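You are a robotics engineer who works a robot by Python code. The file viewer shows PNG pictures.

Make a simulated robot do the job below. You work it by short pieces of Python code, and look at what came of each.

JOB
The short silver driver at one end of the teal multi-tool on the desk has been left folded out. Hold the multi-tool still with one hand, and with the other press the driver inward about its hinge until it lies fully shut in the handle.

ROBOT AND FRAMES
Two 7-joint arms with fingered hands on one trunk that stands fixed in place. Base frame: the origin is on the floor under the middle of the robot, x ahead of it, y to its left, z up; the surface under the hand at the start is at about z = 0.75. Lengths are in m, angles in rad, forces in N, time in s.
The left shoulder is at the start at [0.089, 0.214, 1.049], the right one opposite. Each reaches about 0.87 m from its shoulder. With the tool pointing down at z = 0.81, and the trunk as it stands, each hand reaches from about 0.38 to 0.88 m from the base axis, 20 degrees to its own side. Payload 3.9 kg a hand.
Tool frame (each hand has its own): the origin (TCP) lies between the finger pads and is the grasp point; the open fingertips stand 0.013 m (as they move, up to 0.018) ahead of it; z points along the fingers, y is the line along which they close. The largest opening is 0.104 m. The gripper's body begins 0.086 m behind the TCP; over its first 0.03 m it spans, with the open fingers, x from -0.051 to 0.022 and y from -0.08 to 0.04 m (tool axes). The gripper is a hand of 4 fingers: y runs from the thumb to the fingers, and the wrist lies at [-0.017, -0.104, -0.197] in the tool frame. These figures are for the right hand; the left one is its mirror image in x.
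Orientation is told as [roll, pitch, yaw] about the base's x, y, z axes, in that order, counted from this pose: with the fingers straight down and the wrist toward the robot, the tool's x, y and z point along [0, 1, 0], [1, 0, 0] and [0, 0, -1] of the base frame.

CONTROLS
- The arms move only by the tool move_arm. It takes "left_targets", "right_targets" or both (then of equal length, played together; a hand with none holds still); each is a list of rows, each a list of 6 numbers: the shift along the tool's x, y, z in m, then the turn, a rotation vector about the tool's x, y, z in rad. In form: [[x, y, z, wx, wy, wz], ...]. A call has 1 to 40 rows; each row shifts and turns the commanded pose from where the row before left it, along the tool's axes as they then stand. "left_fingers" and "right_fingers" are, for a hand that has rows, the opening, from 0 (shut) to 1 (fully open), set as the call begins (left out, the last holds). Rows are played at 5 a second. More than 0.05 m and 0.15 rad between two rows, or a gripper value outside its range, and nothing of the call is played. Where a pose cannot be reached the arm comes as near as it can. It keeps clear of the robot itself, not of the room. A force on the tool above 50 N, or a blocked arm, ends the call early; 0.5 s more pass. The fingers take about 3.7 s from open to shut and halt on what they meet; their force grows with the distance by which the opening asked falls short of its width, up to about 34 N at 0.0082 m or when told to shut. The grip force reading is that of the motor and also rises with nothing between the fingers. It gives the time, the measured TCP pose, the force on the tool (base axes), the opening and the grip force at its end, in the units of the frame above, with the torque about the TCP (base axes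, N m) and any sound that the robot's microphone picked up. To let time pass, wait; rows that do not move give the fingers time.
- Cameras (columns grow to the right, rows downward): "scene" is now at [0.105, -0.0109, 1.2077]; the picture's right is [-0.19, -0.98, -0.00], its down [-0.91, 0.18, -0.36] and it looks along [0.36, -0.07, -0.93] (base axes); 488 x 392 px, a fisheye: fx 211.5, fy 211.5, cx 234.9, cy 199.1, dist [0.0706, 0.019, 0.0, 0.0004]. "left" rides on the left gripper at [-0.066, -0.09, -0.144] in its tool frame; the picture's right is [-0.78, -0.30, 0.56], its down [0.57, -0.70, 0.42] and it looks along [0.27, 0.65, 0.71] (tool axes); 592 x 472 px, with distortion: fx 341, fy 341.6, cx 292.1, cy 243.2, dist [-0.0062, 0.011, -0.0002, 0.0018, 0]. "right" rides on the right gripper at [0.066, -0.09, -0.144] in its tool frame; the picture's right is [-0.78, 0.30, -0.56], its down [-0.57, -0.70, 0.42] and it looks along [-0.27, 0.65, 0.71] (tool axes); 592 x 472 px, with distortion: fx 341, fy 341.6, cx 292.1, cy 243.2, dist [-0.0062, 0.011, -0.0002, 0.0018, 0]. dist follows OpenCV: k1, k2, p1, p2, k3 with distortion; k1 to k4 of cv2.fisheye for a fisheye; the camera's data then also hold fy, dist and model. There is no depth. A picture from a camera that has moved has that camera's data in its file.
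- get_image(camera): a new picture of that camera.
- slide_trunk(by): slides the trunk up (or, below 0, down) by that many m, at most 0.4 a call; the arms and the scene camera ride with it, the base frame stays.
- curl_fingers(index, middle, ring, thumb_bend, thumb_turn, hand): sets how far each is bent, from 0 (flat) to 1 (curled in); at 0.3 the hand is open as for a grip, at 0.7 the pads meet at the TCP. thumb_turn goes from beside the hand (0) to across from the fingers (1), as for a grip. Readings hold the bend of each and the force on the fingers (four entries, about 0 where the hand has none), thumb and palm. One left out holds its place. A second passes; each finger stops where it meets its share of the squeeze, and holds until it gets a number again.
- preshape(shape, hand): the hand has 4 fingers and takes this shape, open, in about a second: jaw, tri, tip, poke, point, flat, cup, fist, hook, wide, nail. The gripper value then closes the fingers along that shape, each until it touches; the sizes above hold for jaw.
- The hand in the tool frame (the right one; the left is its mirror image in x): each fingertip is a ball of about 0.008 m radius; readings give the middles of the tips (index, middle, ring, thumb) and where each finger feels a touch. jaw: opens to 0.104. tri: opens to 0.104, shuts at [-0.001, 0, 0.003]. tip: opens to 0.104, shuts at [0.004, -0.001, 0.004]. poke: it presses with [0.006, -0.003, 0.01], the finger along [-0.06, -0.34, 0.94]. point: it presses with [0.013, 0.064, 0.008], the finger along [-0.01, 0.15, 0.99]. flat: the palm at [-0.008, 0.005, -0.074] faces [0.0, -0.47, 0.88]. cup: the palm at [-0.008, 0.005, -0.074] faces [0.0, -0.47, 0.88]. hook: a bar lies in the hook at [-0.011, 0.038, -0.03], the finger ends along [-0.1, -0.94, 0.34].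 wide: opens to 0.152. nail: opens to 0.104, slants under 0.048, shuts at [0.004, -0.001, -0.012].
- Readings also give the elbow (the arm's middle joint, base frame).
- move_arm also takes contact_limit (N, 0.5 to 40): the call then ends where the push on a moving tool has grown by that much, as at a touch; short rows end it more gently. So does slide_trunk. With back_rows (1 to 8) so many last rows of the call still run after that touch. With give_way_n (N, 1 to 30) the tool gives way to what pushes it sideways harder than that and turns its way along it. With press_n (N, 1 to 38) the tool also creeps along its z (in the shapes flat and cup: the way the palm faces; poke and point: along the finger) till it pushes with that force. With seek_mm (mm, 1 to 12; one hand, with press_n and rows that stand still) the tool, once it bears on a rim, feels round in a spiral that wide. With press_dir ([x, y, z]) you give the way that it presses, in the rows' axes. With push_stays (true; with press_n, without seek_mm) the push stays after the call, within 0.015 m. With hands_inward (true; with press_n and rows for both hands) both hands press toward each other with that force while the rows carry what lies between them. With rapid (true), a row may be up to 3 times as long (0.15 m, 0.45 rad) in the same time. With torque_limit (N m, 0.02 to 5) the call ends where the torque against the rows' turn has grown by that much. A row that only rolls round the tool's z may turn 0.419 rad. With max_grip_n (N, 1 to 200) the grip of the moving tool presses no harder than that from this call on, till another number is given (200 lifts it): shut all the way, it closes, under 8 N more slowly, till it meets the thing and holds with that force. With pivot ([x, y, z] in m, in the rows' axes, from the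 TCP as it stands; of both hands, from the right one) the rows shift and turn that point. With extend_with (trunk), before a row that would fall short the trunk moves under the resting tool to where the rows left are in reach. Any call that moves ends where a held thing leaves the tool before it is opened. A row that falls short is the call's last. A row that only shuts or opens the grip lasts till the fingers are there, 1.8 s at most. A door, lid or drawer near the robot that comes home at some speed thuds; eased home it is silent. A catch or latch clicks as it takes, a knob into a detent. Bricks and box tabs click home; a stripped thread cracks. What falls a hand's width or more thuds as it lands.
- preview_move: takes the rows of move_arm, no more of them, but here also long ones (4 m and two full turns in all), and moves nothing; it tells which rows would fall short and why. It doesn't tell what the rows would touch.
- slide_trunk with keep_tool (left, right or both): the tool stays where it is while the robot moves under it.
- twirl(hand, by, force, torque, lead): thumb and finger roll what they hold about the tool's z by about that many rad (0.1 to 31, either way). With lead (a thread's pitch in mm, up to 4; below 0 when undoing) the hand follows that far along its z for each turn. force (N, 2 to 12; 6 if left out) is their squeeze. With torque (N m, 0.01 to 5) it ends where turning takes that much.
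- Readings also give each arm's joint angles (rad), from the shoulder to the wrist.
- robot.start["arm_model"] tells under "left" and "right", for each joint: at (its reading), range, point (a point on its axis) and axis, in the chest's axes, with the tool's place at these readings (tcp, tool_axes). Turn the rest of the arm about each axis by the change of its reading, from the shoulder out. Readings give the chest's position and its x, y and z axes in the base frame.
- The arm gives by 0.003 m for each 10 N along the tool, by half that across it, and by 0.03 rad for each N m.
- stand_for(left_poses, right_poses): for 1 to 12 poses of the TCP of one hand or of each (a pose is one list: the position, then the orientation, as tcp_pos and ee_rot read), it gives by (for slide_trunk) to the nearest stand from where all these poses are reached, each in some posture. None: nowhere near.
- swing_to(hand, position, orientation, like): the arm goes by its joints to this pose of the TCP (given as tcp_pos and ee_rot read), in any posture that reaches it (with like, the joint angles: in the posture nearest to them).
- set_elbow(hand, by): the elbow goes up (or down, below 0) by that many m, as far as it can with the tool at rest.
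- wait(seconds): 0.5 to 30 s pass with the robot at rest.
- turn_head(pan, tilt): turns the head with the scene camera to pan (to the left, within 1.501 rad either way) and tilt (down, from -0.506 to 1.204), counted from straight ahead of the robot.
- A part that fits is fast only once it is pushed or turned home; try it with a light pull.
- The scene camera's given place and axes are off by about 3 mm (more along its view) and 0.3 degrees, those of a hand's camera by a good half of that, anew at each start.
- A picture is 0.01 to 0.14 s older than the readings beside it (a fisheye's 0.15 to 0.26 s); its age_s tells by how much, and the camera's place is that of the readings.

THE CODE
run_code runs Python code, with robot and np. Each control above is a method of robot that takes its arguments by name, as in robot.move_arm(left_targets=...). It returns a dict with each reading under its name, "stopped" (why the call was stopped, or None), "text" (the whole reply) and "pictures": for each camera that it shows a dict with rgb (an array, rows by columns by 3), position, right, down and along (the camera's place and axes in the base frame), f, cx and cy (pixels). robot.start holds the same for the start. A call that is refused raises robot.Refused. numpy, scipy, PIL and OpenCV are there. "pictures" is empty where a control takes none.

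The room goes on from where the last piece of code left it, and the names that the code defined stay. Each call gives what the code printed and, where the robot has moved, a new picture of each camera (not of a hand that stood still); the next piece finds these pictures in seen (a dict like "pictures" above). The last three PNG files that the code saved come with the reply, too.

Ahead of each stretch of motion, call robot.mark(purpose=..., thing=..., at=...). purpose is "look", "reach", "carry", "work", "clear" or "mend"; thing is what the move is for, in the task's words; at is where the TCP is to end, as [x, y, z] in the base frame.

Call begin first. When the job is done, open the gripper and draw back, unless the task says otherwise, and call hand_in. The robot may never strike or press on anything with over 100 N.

Request:
begin()

```text
The code runs in /workdir/runs/start0.
t: 0.0
left_tcp_pos: [0.6059, -0.0366, 1.1149]
left_ee_rot: [0.001, 0.001, 0.0]
left_wrist_force: [-0.4, -0.9, -0.5]
left_torque: [0.02, 0.03, -0.01]
left_width: 0.1034
left_grip_force: 0.1
left_shape: jaw
left_bend: [0.3, 0.3, 0.3, 0.3, 0.98]
left_finger forces: [0.0, 0.0, 0.0, 0.0, 0.0, 0.0]
left_fingertips: [[-0.0123, 0.059, 0.0032], [0.0106, 0.0605, 0.0041], [0.0353, 0.0601, -0.0007], [0.0007, -0.0606, 0.0013]]
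left_joint angles: [2.012, 0.695, -1.223, 1.105, -1.688, 1.557, -2.292]
left_elbow: [0.3351, 0.2585, 1.1975]
right_tcp_pos: [0.4219, -0.434, 1.0021]
right_ee_rot: [0.002, 0.001, 0.002]
right_wrist_force: [-0.4, 0.4, 0.4]
right_torque: [0.0, 0.0, 0.02]
right_width: 0.1037
right_grip_force: 0.1
right_shape: jaw
right_bend: [0.3, 0.3, 0.3, 0.3, 0.98]
right_finger forces: [0.1, 0.0, 0.0, 0.0, 0.1, 0.1]
right_fingertips: [[0.0123, 0.0594, 0.0026], [-0.0117, 0.0598, 0.0037], [-0.035, 0.0587, 0.0003], [0.0, -0.0598, 0.001]]
right_joint angles: [-0.15, 1.279, 0.826, 2.244, 1.447, -1.696, 0.422]
right_elbow: [0.0624, -0.5106, 0.9571]
trunk travel left (down, up): [-0.474, 0.466]
chest position: [-0.0008, 0.0007, 1.0218]
chest axes: [[1.0, -0.0002, -0.0002], [0.0002, 1.0, 0.0001], [0.0002, -0.0001, 1.0]]
head pan, tilt: [-0.192, 1.201]
at 0 s; pictures: scene, right, left
```

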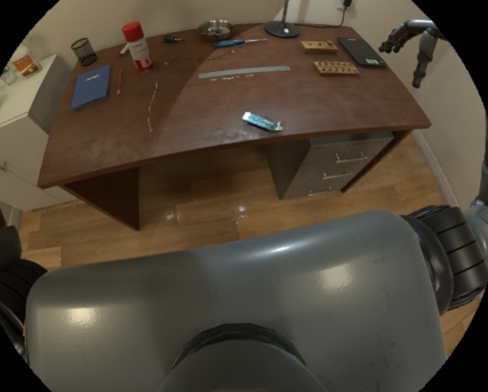

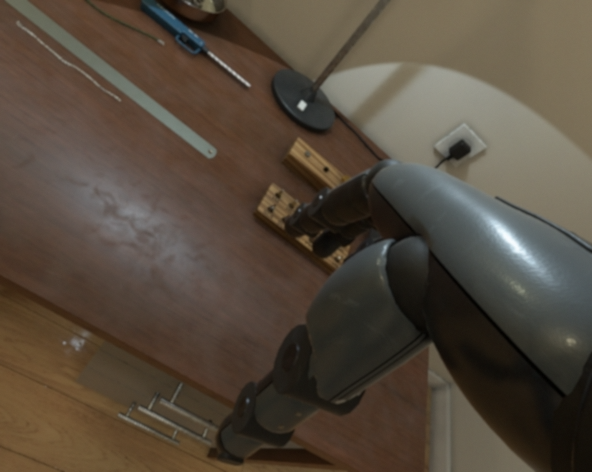

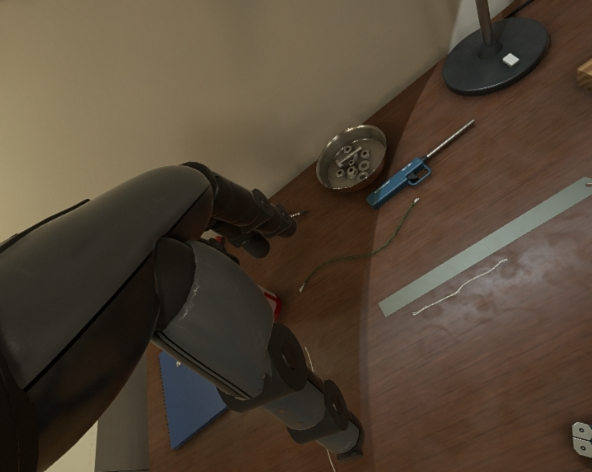

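```python
import cv2, json
from PIL import Image
S=robot.start
print(S.keys())
for k,p in S['pictures'].items():
    print(k,{a:(b if a!='rgb' else b.shape) for a,b in p.items()})
print(json.dumps(S['arm_model'],default=str))
def crop(p,box,s,name):
    im=Image.fromarray(np.asarray(p['rgb']).astype(np.uint8)).crop(box)
    im.resize((im.width*s,im.height*s),Image.BICUBIC).save(name)
crop(S['pictures']['scene'],(228,95,300,149),14,'a.png')
crop(S['pictures']['scene'],(0,0,488,250),3,'b.png')
crop(S['pictures']['left'],(532,402,592,472),10,'c.png')
```

```text
dict_keys(['stopped', 'text', 't', 'left_tcp_pos', 'left_ee_rot', 'left_wrist_force', 'left_torque', 'left_width', 'left_grip_force', 'left_shape', 'left_bend', 'left_finger forces', 'left_fingertips', 'left_joint angles', 'left_elbow', 'right_tcp_pos', 'right_ee_rot', 'right_wrist_force', 'right_torque', 'right_width', 'right_grip_force', 'right_shape', 'right_bend', 'right_finger forces', 'right_fingertips', 'right_joint angles', 'right_elbow', 'trunk travel left (down, up)', 'chest position', 'chest axes', 'head pan, tilt', 'pictures', 'arm_model'])
scene {'position': array([ 0.105 , -0.0109,  1.2077]), 'right': array([-1.916e-01, -9.815e-01, -1.000e-04]), 'down': array([-0.9148,  0.1786, -0.3622]), 'along': array([ 0.3555, -0.0693, -0.9321]), 'f': 211.5, 'cx': 234.9, 'cy': 199.1, 'fy': 211.5, 'dist': array([0.0706, 0.019 , 0.    , 0.0004]), 'model': 'fisheye', 'age_s': 0.216, 'rgb': (392, 488, 3)}
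right {'position': array([ 0.3334, -0.3682,  1.1447]), 'right': array([ 0.2964, -0.7748,  0.5584]), 'down': array([-0.7013, -0.5734, -0.4235]), 'along': array([ 0.6483, -0.2661, -0.7133]), 'f': 341.0, 'cx': 292.1, 'cy': 243.2, 'fy': 341.6, 'dist': array([-0.0062,  0.011 , -0.0002,  0.0018,  0.    ]), 'model': 'radial', 'age_s': 0.079, 'rgb': (472, 592, 3)}
left {'position': array([ 0.5157, -0.1017,  1.2586]), 'right': array([-0.2963, -0.7753, -0.5578]), 'down': array([-0.7006,  0.5733, -0.4248]), 'along': array([ 0.6491,  0.2648, -0.7131]), 'f': 341.0, 'cx': 292.1, 'cy': 243.2, 'fy': 341.6, 'dist': array([-0.0062,  0.011 , -0.0002,  0.0018,  0.    ]), 'model': 'radial', 'age_s': 0.075, 'rgb': (472, 592, 3)}
{"left": {"at": [2.01306, 0.69464, -1.22348, 1.10532, -1.68721, 1.55631, -2.29179], "range": [[-1.15192, 2.96706], [-0.40143, 2.56563], [-2.56563, 2.56563], [0.03491, 2.51327], [-2.86234, 2.86234], [-2.00713, 2.00713], [-3.00197, 3.00197]], "point": [[0.0698, 0.1537, 0.0001], [0.0884, 0.2145, 0.0281], [0.1608, 0.2363, 0.0707], [0.335, 0.2582, 0.1756], [0.4133, 0.196, 0.2283], [0.5007, -0.0187, 0.29], [0.5338, -0.0187, 0.246]], "axis": [[0.0, -0.9554, -0.2954], [-0.4281, -0.267, 0.8634], [-0.8342, -0.2506, -0.4912], [0.5208, -0.0657, -0.8511], [-0.5363, 0.7506, -0.386], [0.5992, 0.6607, 0.4522], [-0.6021, -0.0004, 0.7984]], "slides": [false, false, false, false, false, false, false], "tcp": [0.6052, -0.0354, 0.0935], "tool_axes": [[-0.0007, 1.0, -0.0001], [1.0, 0.0007, 0.0004], [0.0004, -0.0001, -1.0]]}, "right": {"at": [-0.1501, 1.27985, 0.82624, 2.24397, 1.44688, -1.69698, 0.42202], "range": [[-1.15192, 2.96706], [-0.40143, 2.56563], [-2.56563, 2.56563], [0.03491, 2.51327], [-2.86234, 2.86234], [-2.00713, 2.00713], [-3.00197, 3.00197]], "point": [[0.0698, -0.1534, 0.0001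], [0.0668, -0.2228, 0.0003], [0.0595, -0.3058, -0.024], [0.0654, -0.5066, -0.0629], [0.1481, -0.489, 0.0121], [0.3182, -0.451, 0.1768], [0.3513, -0.451, 0.1329]], "axis": [[0.0, -0.9553, 0.2957], [-0.9888, 0.0442, 0.1427], [-0.0832, -0.9562, -0.2807], [-0.6431, -0.1636, 0.7481], [0.647, 0.4063, 0.6452], [0.3269, -0.9123, 0.2467], [0.6019, -0.0003, -0.7985]], "slides": [false, false, false, false, false, false, false], "tcp": [0.4227, -0.4343, -0.0198], "tool_axes": [[0.0002, 1.0, -0.0002], [1.0, -0.0002, 0.0001], [0.0001, -0.0002, -1.0]]}}
at 0 s; pictures: a.png, b.png, c.png
```

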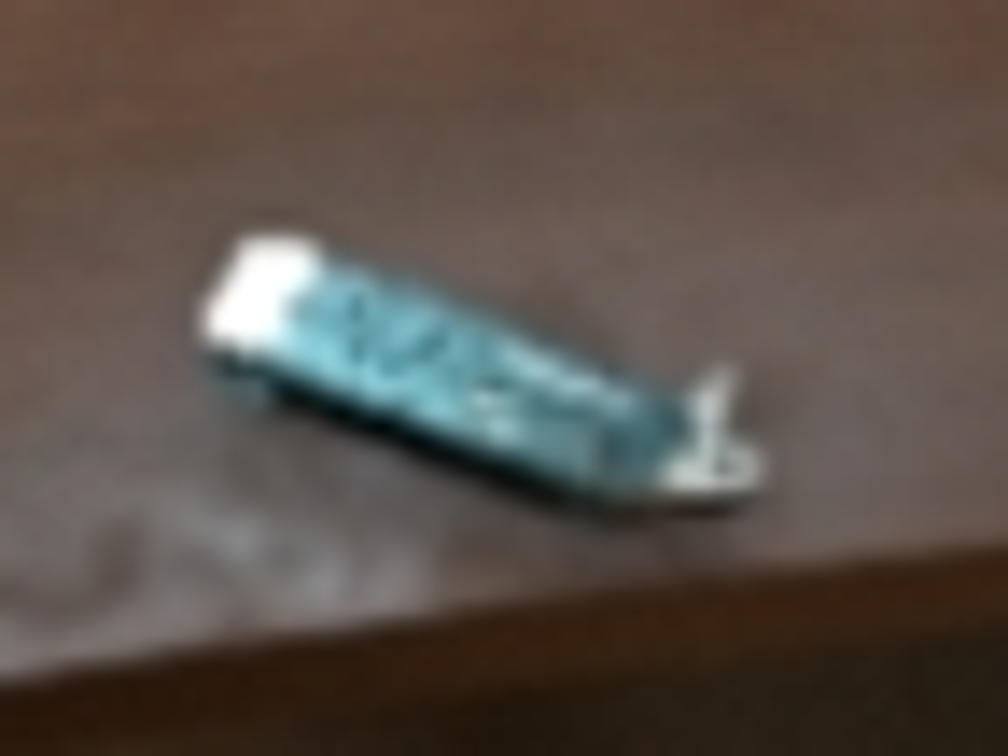

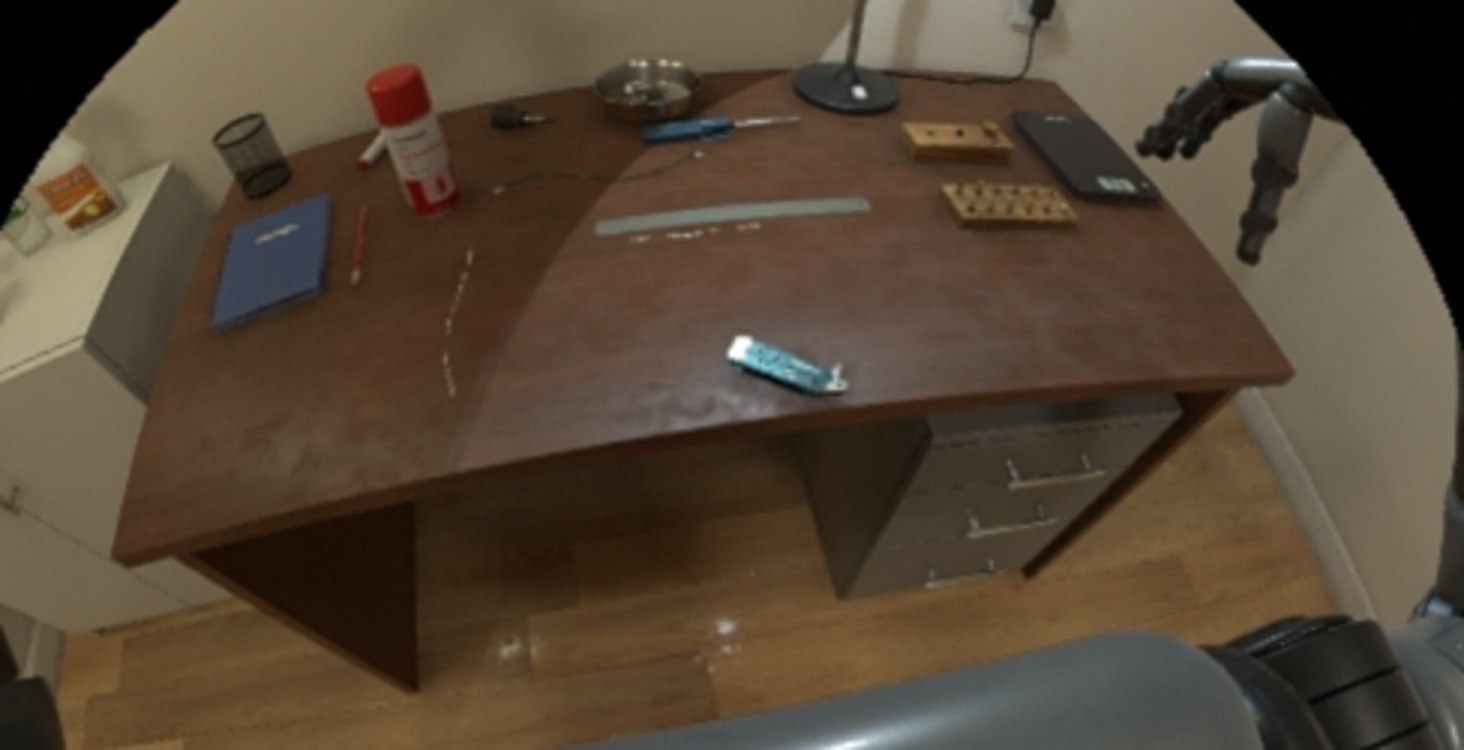

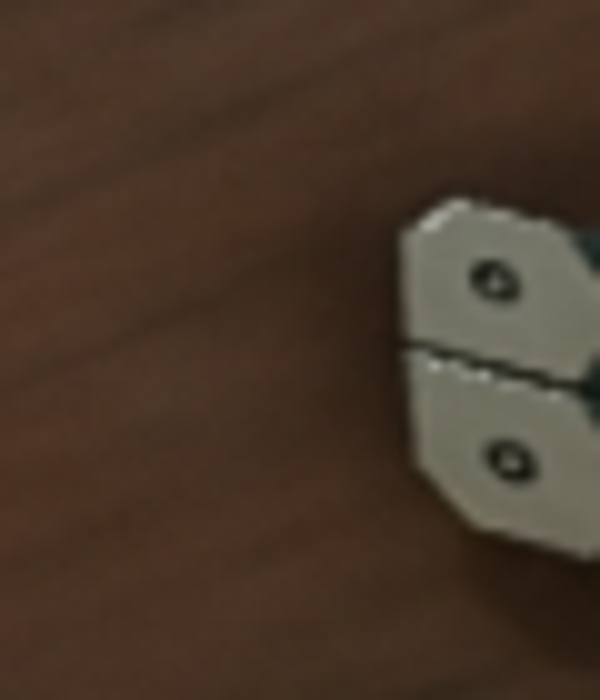

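```python
from scipy.spatial.transform import Rotation as Rot
np.set_printoptions(precision=4,suppress=True,linewidth=160)
def Kof(p): return np.array([[p['f'],0,p['cx']],[0,p['fy'],p['cy']],[0,0,1.]])
def Rc(p):
    R=np.array([p['right'],p['down'],p['along']]).T
    u,_,v=np.linalg.svd(R); return u@v
def ray(p,uv):
    pt=np.array(uv,float).reshape(1,1,2)
    if p['model']=='fisheye': n=cv2.fisheye.undistortPoints(pt,Kof(p),np.array(p['dist'],float))
    else: n=cv2.undistortPoints(pt,Kof(p),np.array(p['dist'],float))
    d=Rc(p)@np.array([n[0,0,0],n[0,0,1],1]); return np.array(p['position'],float),d/np.linalg.norm(d)
def onz(p,uv,z):
    o,d=ray(p,uv); return o+d*(z-o[2])/d[2]
def proj(p,X):
    X=np.atleast_2d(np.array(X,float)); c=(X-np.array(p['position']))@Rc(p)
    if p['model']=='fisheye':
        r=np.hypot(c[:,0],c[:,1])+1e-12; th=np.arctan2(r,c[:,2]); k=p['dist']
        td=th*(1+k[0]*th**2+k[1]*th**4+k[2]*th**6+k[3]*th**8)
        return np.c_[p['f']*td*c[:,0]/r+p['cx'],p['fy']*td*c[:,1]/r+p['cy']]
    x=c[:,0]/c[:,2];y=c[:,1]/c[:,2];k1,k2,p1,p2,k3=p['dist'];r2=x*x+y*y;g=1+k1*r2+k2*r2**2+k3*r2**3
    return np.c_[p['f']*(x*g+2*p1*x*y+p2*(r2+2*x*x))+p['cx'],p['fy']*(y*g+p1*(r2+2*y*y)+2*p2*x*y)+p['cy']]
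def tri(obs):
    A=np.zeros((3,3));b=np.zeros(3)
    for p,uv in obs:
        o,d=ray(p,uv);M=np.eye(3)-np.outer(d,d);A+=M;b+=M@o
    X=np.linalg.solve(A,b)
    return X,[ (proj(p,X)[0]-np.array(uv)).round(1) for p,uv in obs]
def ortho(p,c,z,half=0.09,n=900,img=None):
    # up = +x , left = +y
    g=np.linspace(half,-half,n); Y,X=np.meshgrid(c[1]+g,c[0]+g)
    uv=proj(p,np.c_[X.ravel(),Y.ravel(),np.full(n*n,z)]).astype(np.float32).reshape(n,n,2)
    return cv2.remap(np.asarray(p['rgb'] if img is None else img).astype(np.uint8),uv[...,0],uv[...,1],cv2.INTER_CUBIC)
P=S['pictures']
print('ruler end',tri([(P['right'],(209,152)),(P['left'],(589,184)),(P['scene'],(287.5,68))]))
print('lamp sw',tri([(P['right'],(302,105)),(P['left'],(511,59)),(P['scene'],(286,30.3))]))
print('string end',tri([(P['right'],(120,100)),(P['left'],(506,260))]))
print('string end',tri([(P['right'],(19,21)),(P['left'],(414,313))]))
print('cord end',tri([(P['right'],(162,42)),(P['left'],(417,200)),(P['scene'],(232.5,51))]))
print('tool end',tri([(P['left'],(582,438.5)),(P['scene'],(246.5,115.3))]))
for uv in [(244,114.5),(281,128),(279.5,121),(277,127)]:
    print(uv,onz(P['scene'],uv,0.765))
for uv in [(228,143.5),(299,133.5)]: print(onz(P['scene'],uv,0.75))
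ims=[np.asarray(robot.get_image(camera='scene')['pictures']['scene']['rgb']).astype(float) for i in range(8)]
av=np.mean(ims,0)
Image.fromarray(ortho(P['scene'],onz(P['scene'],(263,122),0.765),0.765,img=av)).save('a.png')
```

```text
ruler end (array([ 0.7467, -0.3294,  0.7476]), [array([1.7, 0.4]), array([0.3, 2.2]), array([-0.4, -0.4])])
lamp sw (array([ 0.995 , -0.409 ,  0.7746]), [array([0.4, 0.5]), array([-0.5,  1.4]), array([ 0.1, -0.4])])
string end (array([ 0.7167, -0.1913,  0.7499]), [array([ 0.6, -0.1]), array([-0. ,  0.6])])
string end (array([ 0.7173, -0.0478,  0.7531]), [array([1.1, 0. ]), array([-0. ,  0.8])])
cord end (array([ 0.8858, -0.1542,  0.7497]), [array([0.3, 0.5]), array([-0.4,  0.7]), array([ 0.1, -0.3])])
tool end (array([ 0.5164, -0.1239,  0.7625]), [array([ 0.6, -0.1]), array([-0.2, -0. ])])
(244, 114.5) [ 0.5183 -0.1175  0.765 ]
(281, 128) [ 0.453  -0.2063  0.765 ]
(279.5, 121) [ 0.4783 -0.2098  0.765 ]
(277, 127) [ 0.4581 -0.1963  0.765 ]
[ 0.4376 -0.0572  0.75  ]
[ 0.4383 -0.2585  0.75  ]
at 0 s; pictures: a.png
```

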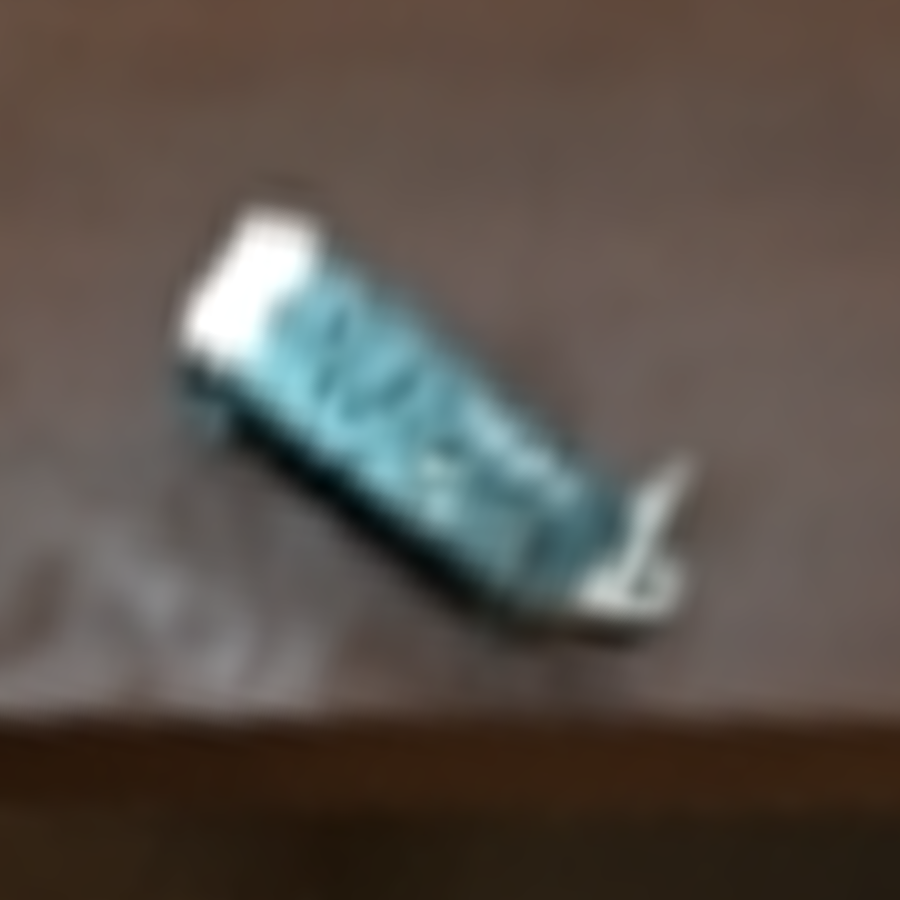

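```python
R0=np.array([[0,1,0],[1,0,0],[0,0,-1.]]).T
def Rof(rpy): return Rot.from_euler('xyz',rpy).as_matrix()@R0
def rpyof(R): return Rot.from_matrix(R@R0.T).as_euler('xyz')
def pose(r,h): return np.array(r[h+'_tcp_pos'],float),Rof(r[h+'_ee_rot'])
def rows_from(p,R,poses):
    rows=[]
    for q,Q in poses:
        rows.append([float(v) for v in np.r_[R.T@(q-p),Rot.from_matrix(R.T@Q).as_rotvec()]]); p,R=q,Q
    return rows
def line(p,R,q,Q,n,ease=True,via=None):
    w=Rot.from_matrix(R.T@Q).as_rotvec(); out=[]; p=np.array(p,float); q=np.array(q,float)
    for i in range(1,n+1):
        s=i/n
        if ease: s=s*s*(3-2*s)
        x=p+(q-p)*s if via is None else (1-s)**2*p+2*s*(1-s)*np.array(via)+s*s*q
        out.append((x,R@Rot.from_rotvec(w*s).as_matrix()))
    return out
last=S
pL,RL=pose(S,'left')
qL=np.array([0.508,-0.134,0.825]);QL=Rof([0,0,-0.63])
rows=rows_from(pL,RL,line(pL,RL,qL,QL,14))
print(robot.preview_move(left_targets=rows+[[0,0,0.033,0,0,0]]*2)['text'])
print(robot.stand_for(left_poses=[[0.508,-0.134,0.762,0,0,-0.63]],right_poses=[[0.48,-0.22,0.77,0,0,1.2],[0.48,-0.22,0.77,0.3,0,0.8]])['text'])
```

```text
every row is in reach
left fingertips at the last pose, as now bent (base frame): [[0.549, -0.178, 0.756], [0.563, -0.16, 0.755], [0.577, -0.14, 0.759], [0.46, -0.098, 0.758]]
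by: 0.0
at 0 s; pictures: scene
```

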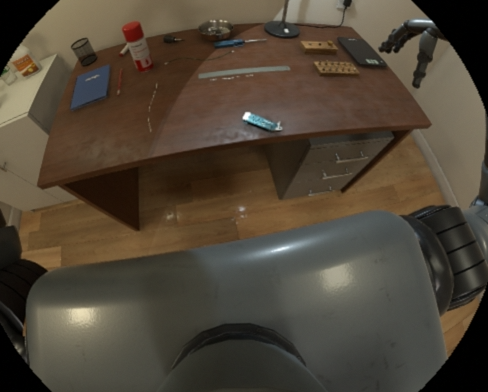

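```python
robot.mark(purpose='reach',thing='teal multi-tool',at=[0.508,-0.134,0.825])
last=robot.move_arm(left_targets=rows,left_fingers=0.65)
print(last['text'])
cmdL=(qL.copy(),QL.copy())
```

```text
t: 3.3
left_tcp_pos: [0.5071, -0.1328, 0.8254]
left_ee_rot: [-0.004, 0.0, -0.629]
left_wrist_force: [-0.5, -1.0, 0.2]
left_torque: [0.0, 0.02, 0.02]
left_width: 0.0693
left_grip_force: 0.1
left_shape: jaw
left_bend: [0.44, 0.44, 0.44, 0.43, 0.99]
left_finger forces: [0.0, 0.0, 0.0, 0.0, 0.0, 0.1]
left_fingertips: [[-0.0114, 0.0407, 0.0045], [0.0105, 0.0417, 0.004], [0.0331, 0.0423, 0.0003], [0.0003, -0.0434, 0.0031]]
left_joint angles: [1.595, 0.632, -1.368, 1.641, -1.923, 1.012, -2.297]
left_elbow: [0.3738, 0.2772, 1.0727]
right_tcp_pos: [0.4221, -0.434, 1.002]
right_ee_rot: [0.002, 0.001, 0.002]
right_wrist_force: [0.2, -0.3, 0.1]
right_torque: [-0.02, 0.0, 0.0]
right_width: 0.1037
right_grip_force: 0.1
right_shape: jaw
right_bend: [0.3, 0.3, 0.3, 0.3, 0.98]
right_finger forces: [0.1, 0.1, 0.0, 0.0, 0.0, 0.1]
right_fingertips: [[0.0123, 0.0594, 0.0026], [-0.0117, 0.0598, 0.0037], [-0.035, 0.0587, 0.0003], [0.0, -0.0598, 0.001]]
right_joint angles: [-0.15, 1.279, 0.826, 2.243, 1.447, -1.696, 0.421]
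right_elbow: [0.0624, -0.5106, 0.9571]
left joints allow a turn about the tool's z of: [0.349, -2.094]
trunk travel left (down, up): [-0.474, 0.466]
chest position: [-0.0009, 0.0009, 1.0218]
chest axes: [[1.0, 0.0, -0.0001], [0.0, 1.0, 0.0], [0.0001, 0.0, 1.0]]
head pan, tilt: [-0.192, 1.201]
at 3 s; pictures: scene, left
```

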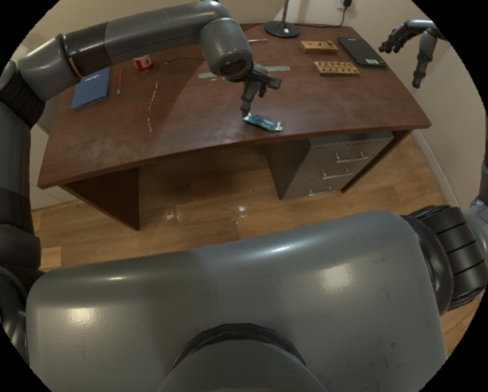

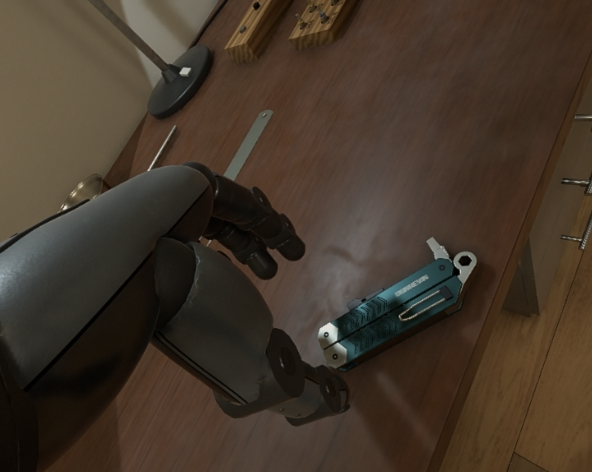

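```python
def avg(cam,n=6):
    ps=[robot.get_image(camera=cam)['pictures'][cam] for i in range(n)]
    p=dict(ps[-1]); p['rgb']=np.mean([np.asarray(q['rgb']).astype(float) for q in ps],0); return p
def gam(p,g=0.65):
    q=dict(p); q['rgb']=255*(np.asarray(p['rgb'])/255.)**g; return q
L1=avg('left')
crop(gam(L1),(305,225,490,385),6,'a.png')
def ortho_grid(p,c,z,half,name,n=1000,step=0.01):
    im=np.ascontiguousarray(ortho(gam(p),c,z,half,n))
    for v in np.arange(np.ceil((c[0]-half)/step),np.floor((c[0]+half)/step)+1)*step:
        r=int(round((c[0]+half-v)/(2*half)*(n-1))); cv2.line(im,(0,r),(12,r),(255,255,0),1); cv2.putText(im,'%.3f'%v,(14,r+4),0,0.4,(255,255,0),1)
        for w in np.arange(np.ceil((c[1]-half)/step),np.floor((c[1]+half)/step)+1)*step:
            cc=int(round((c[1]+half-w)/(2*half)*(n-1))); cv2.circle(im,(cc,r),1,(255,255,0),-1)
    for w in np.arange(np.ceil((c[1]-half)/step),np.floor((c[1]+half)/step)+1)*step:
        cc=int(round((c[1]+half-w)/(2*half)*(n-1))); cv2.putText(im,'%.2f'%w,(cc-20,14),0,0.4,(255,255,0),1)
    Image.fromarray(im).save(name)
ortho_grid(L1,(0.49,-0.165),0.765,0.07,'b.png')
print(L1['position'])
print(tri([(P['left'],(581,429.6)),(L1,(327,334.5))]),tri([(P['left'],(582.5,447.6)),(L1,(335,356))]))
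```

```text
[ 0.3954 -0.1316  0.9682]
(array([ 0.523 , -0.1277,  0.7615]), [array([-0.4,  0.2]), array([ 0.2, -0.6])]) (array([ 0.51  , -0.118 ,  0.7626]), [array([-0.3,  0.2]), array([ 0.2, -0.6])])
at 3 s; pictures: a.png, b.png
```

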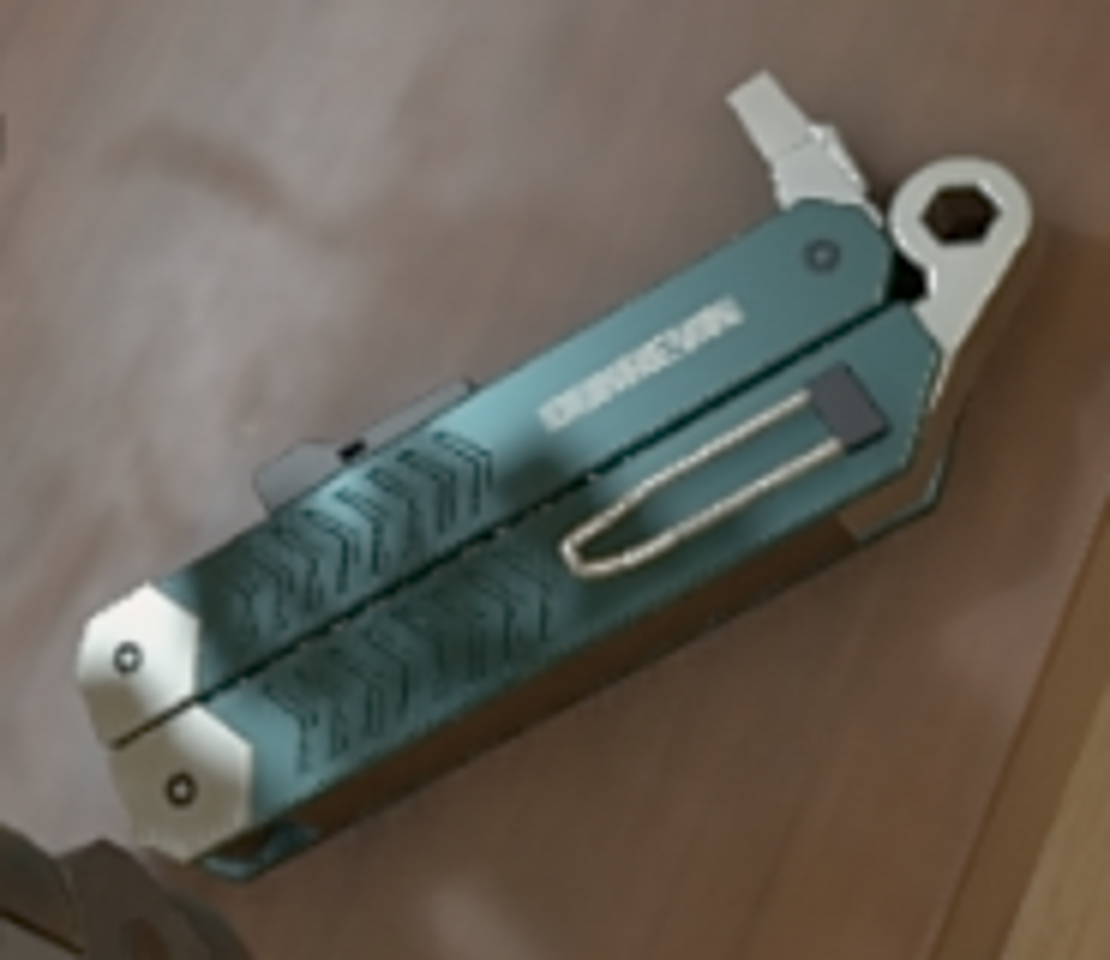

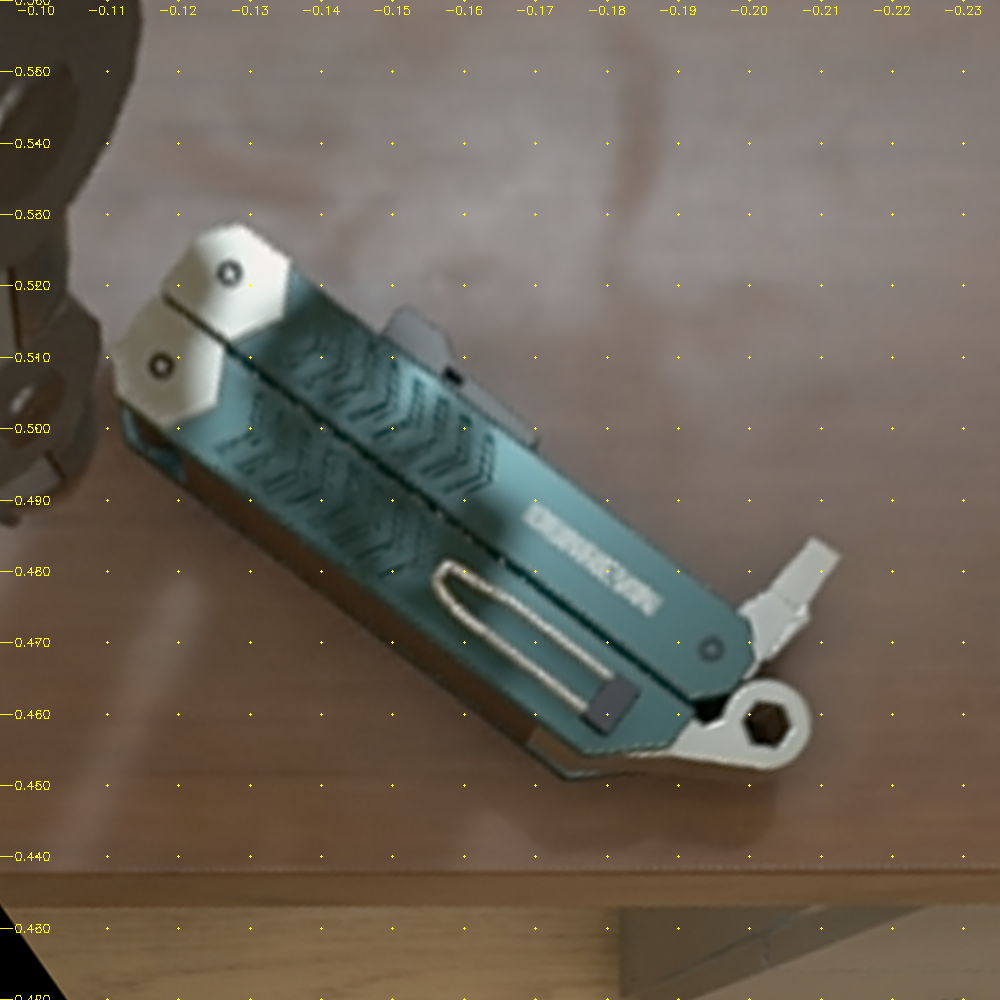

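```python
ZT=0.7625
def c2(x,y): return (305+(x+0.5)/6-0.5,225+(y+0.5)/6-0.5)
r1=onz(L1,c2(127,659),ZT); r2=onz(L1,c2(180,790),ZT); hg=onz(L1,c2(821,256),ZT)
a=onz(L1,c2(117,745),ZT); b=onz(L1,c2(890,306),ZT)
u=(b-a)/np.linalg.norm(b-a); nn=np.array([-u[1],u[0],0]); O=(r1+r2)/2
print(r1,r2,hg,u,nn,O,np.arctan2(nn[1],nn[0]))
def loc(X): d=np.array(X)-O; return np.array([d@u,d@nn,X[2]])
def W(s,n,z): X=O+s*u+n*nn; X[2]=z; return X
print('hinge',loc(hg))
def lortho(p,z,name=None,s=(-0.02,0.12),n=(-0.03,0.06),ppm=8000,g=0.65):
    ss=np.arange(s[0],s[1],1/ppm); ns=np.arange(n[1],n[0],-1/ppm); A,B=np.meshgrid(ss,ns)
    X=O+A.reshape(-1,1)*u+B.reshape(-1,1)*nn; X[:,2]=z
    uv=proj(p,X).astype(np.float32).reshape(len(ns),len(ss),2)
    im=np.ascontiguousarray(cv2.remap(np.clip(gam(p,g)['rgb'],0,255).astype(np.uint8),uv[...,0],uv[...,1],cv2.INTER_CUBIC))
    for i in range(int(np.ceil(s[0]*100)),int(s[1]*100)+1):
        x=int(round((i/100-s[0])*ppm)); cv2.putText(im,str(i*10),(x-8,12),0,0.4,(255,255,0),1)
        for j in range(int(np.ceil(n[0]*100)),int(n[1]*100)+1):
            y=int(round((n[1]-j/100)*ppm)); cv2.circle(im,(x,y),1,(255,255,0),-1); cv2.putText(im,str(j*10),(2,y+4),0,0.4,(255,255,0),1)
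    if name: Image.fromarray(im).save(name)
    return im
lortho(L1,ZT,'a.png'); lortho(L1,0.757,'b.png');
```

```text
[ 0.5232 -0.127   0.7625] [ 0.5102 -0.1173  0.7625] [ 0.47   -0.1953  0.7625] [-0.6137 -0.7895  0.    ] [ 0.7895 -0.6137  0.    ] [ 0.5167 -0.1221  0.7625] -0.6607306596185683
hinge [0.0865 0.008  0.7625]
at 3 s; pictures: a.png, b.png
```

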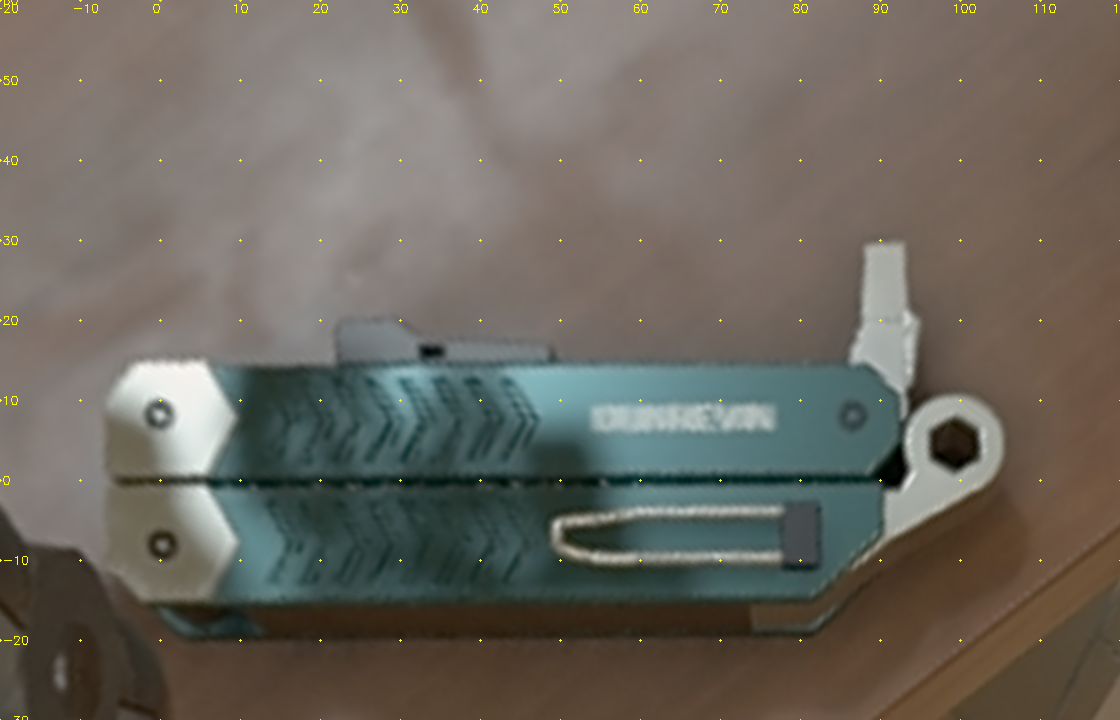

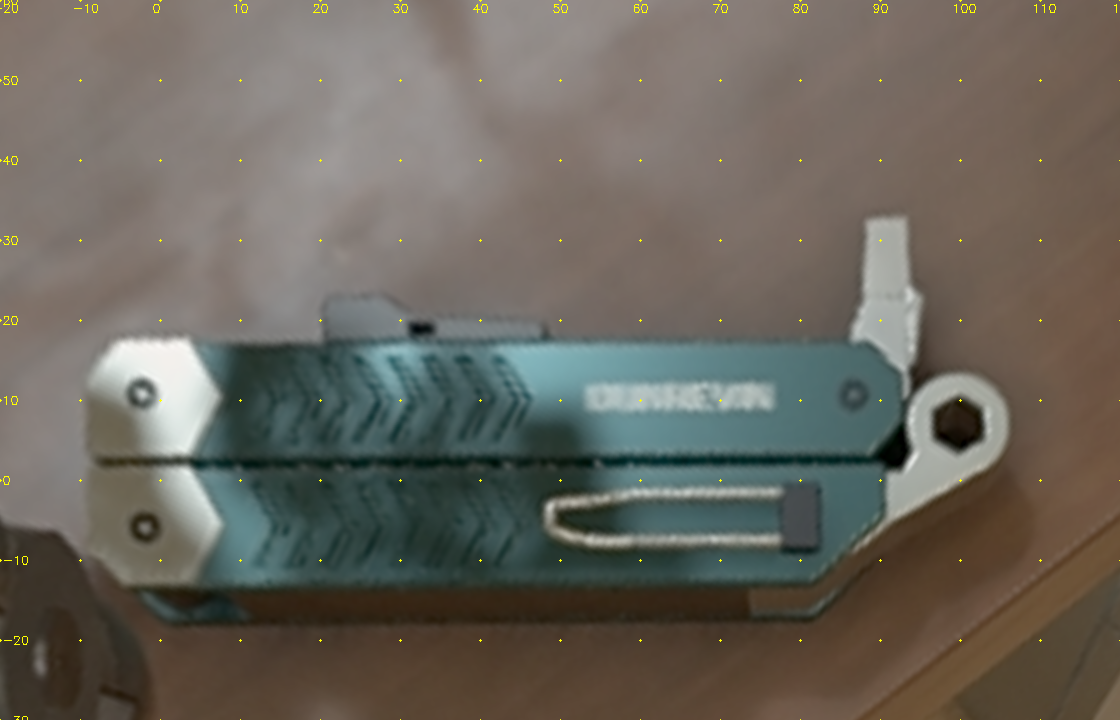

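```python
def show(r,h):
    print('t',r['t'],'stopped:',r['stopped'])
    for k in ['tcp_pos','ee_rot','wrist_force','torque','width','grip_force','bend','finger forces','joint angles','elbow']: print(' ',h,k,r[h+'_'+k])
    p,R=pose(r,h)
    print('  tips (s,n,z):',[loc(p+R@np.array(t)).round(4).tolist() for t in r[h+'_fingertips']])
    for l in r['text'].split('\n'):
        if not l.startswith(('left_','right_','t:','trunk','chest','head')) or 'touch' in l: print('  *',l)
pL,RL=pose(last,'left')
qL=W(0.015,0.003,0.7632);QL=Rof([0,0,-0.661])
ps=line(pL,RL,qL,QL,10,via=qL+[0,0,0.03])
robot.mark(purpose='reach',thing='teal multi-tool',at=qL.tolist())
last=robot.move_arm(left_targets=rows_from(pL,RL,ps),left_fingers=0.5,contact_limit=3)
show(last,'left')
```

```text
t 6.4 stopped: None
  left tcp_pos [0.5111, -0.1366, 0.7627]
  left ee_rot [0.007, -0.002, -0.657]
  left wrist_force [0.5, 0.2, 1.0]
  left torque [0.01, -0.01, -0.02]
  left width 0.0521
  left grip_force 0.0
  left bend [0.5, 0.5, 0.5, 0.5, 1.0]
  left finger forces [0.1, 0.1, 0.0, 0.0, 0.0, 0.0]
  left joint angles [1.522, 0.571, -1.438, 1.592, -2.026, 0.923, -2.285]
  left elbow [0.3782, 0.2672, 1.0454]
  tips (s,n,z): [[0.0247, 0.0381, 0.7586], [0.003, 0.0384, 0.7585], [-0.0175, 0.0383, 0.7628], [0.0151, -0.0306, 0.7594]]
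  * left joints allow a turn about the tool's z of: [0.349, -2.094]
at 6 s; pictures: scene, left
```

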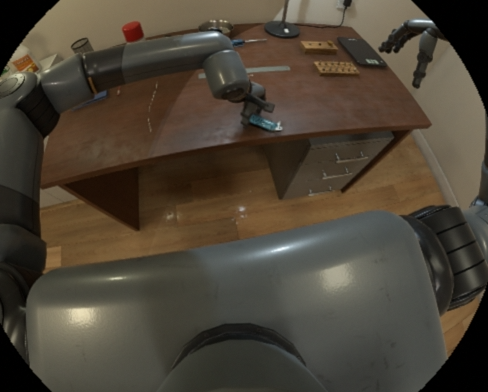

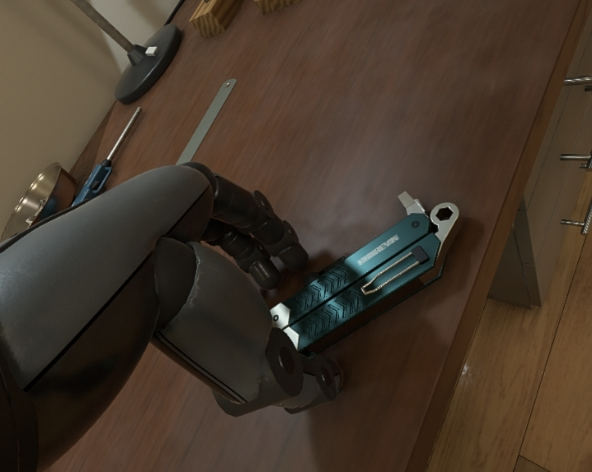

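```python
L2=avg('left')
crop(gam(L2),(260,175,470,375),5,'a.png')
ims=[]
for z in [0.7625,0.758,0.755,0.752]:
    A=lortho(L1,z,s=(0.015,0.11),n=(0.0,0.04),ppm=6000);B=lortho(L2,z,s=(0.015,0.11),n=(0.0,0.04),ppm=6000)
    ims.append(np.hstack([A,B]))
Image.fromarray(np.vstack(ims)).save('b.png')
```

```text
at 6 s; pictures: a.png, b.png
```

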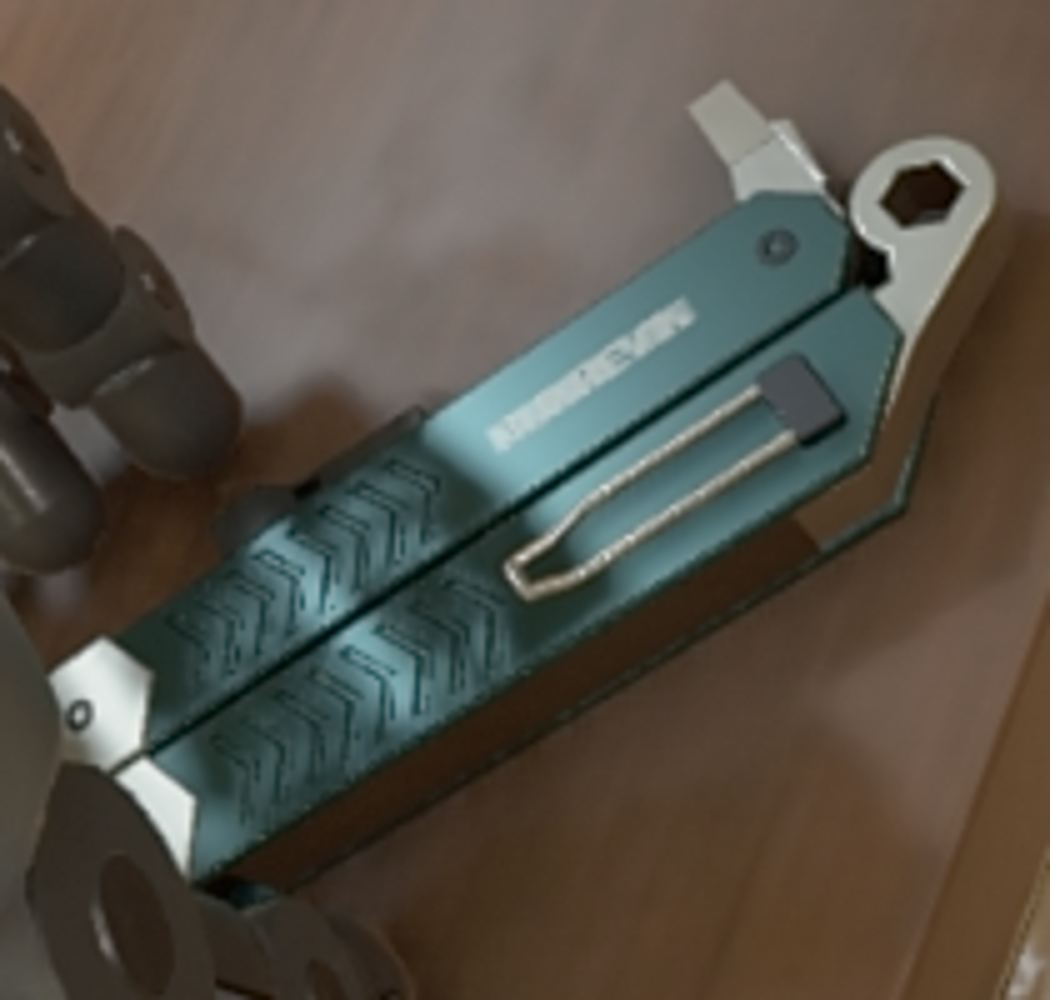

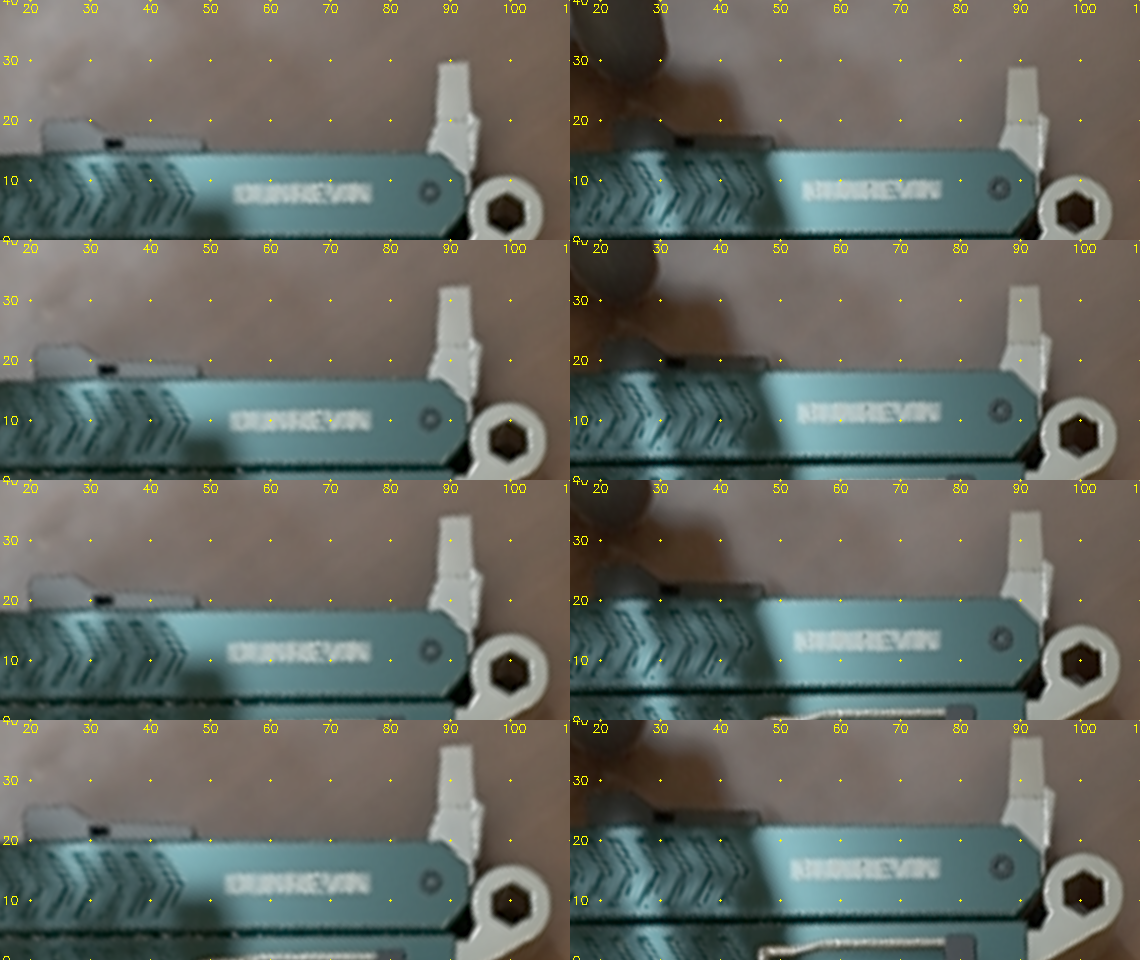

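```python
robot.mark(purpose='work',thing='teal multi-tool',at=qL.tolist())
last=robot.move_arm(left_targets=[[0,0,0,0,0,0]],left_fingers=0.0,max_grip_n=22)
show(last,'left')
L3=avg('left'); crop(gam(L3),(230,175,470,400),4,'a.png'); lortho(L3,ZT,'b.png');
```

```text
t 8.7 stopped: None
  left tcp_pos [0.5114, -0.1368, 0.7624]
  left ee_rot [0.008, -0.004, -0.654]
  left wrist_force [0.2, 0.2, -0.9]
  left torque [-0.02, 0.02, 0.02]
  left width 0.0224
  left grip_force 21.9
  left bend [0.6, 0.64, 0.66, 0.6, 1.0]
  left finger forces [13.2, 7.9, 0.1, 0.0, 20.1, 0.0]
  left joint angles [1.522, 0.571, -1.438, 1.592, -2.028, 0.923, -2.283]
  left elbow [0.3782, 0.2672, 1.0454]
  tips (s,n,z): [[0.0238, 0.0266, 0.7578], [0.0035, 0.0204, 0.7589], [-0.0164, 0.0176, 0.763], [0.0145, -0.0191, 0.7597]]
  * left_touch: [[-0.0085, 0.0178, 0.0053], [0.0111, 0.0104, 0.0037], -, [-0.0005, -0.018, 0.0024]]
  * left joints allow a turn about the tool's z of: [0.349, -2.094]
at 9 s; pictures: scene, left, a.png, b.png
```

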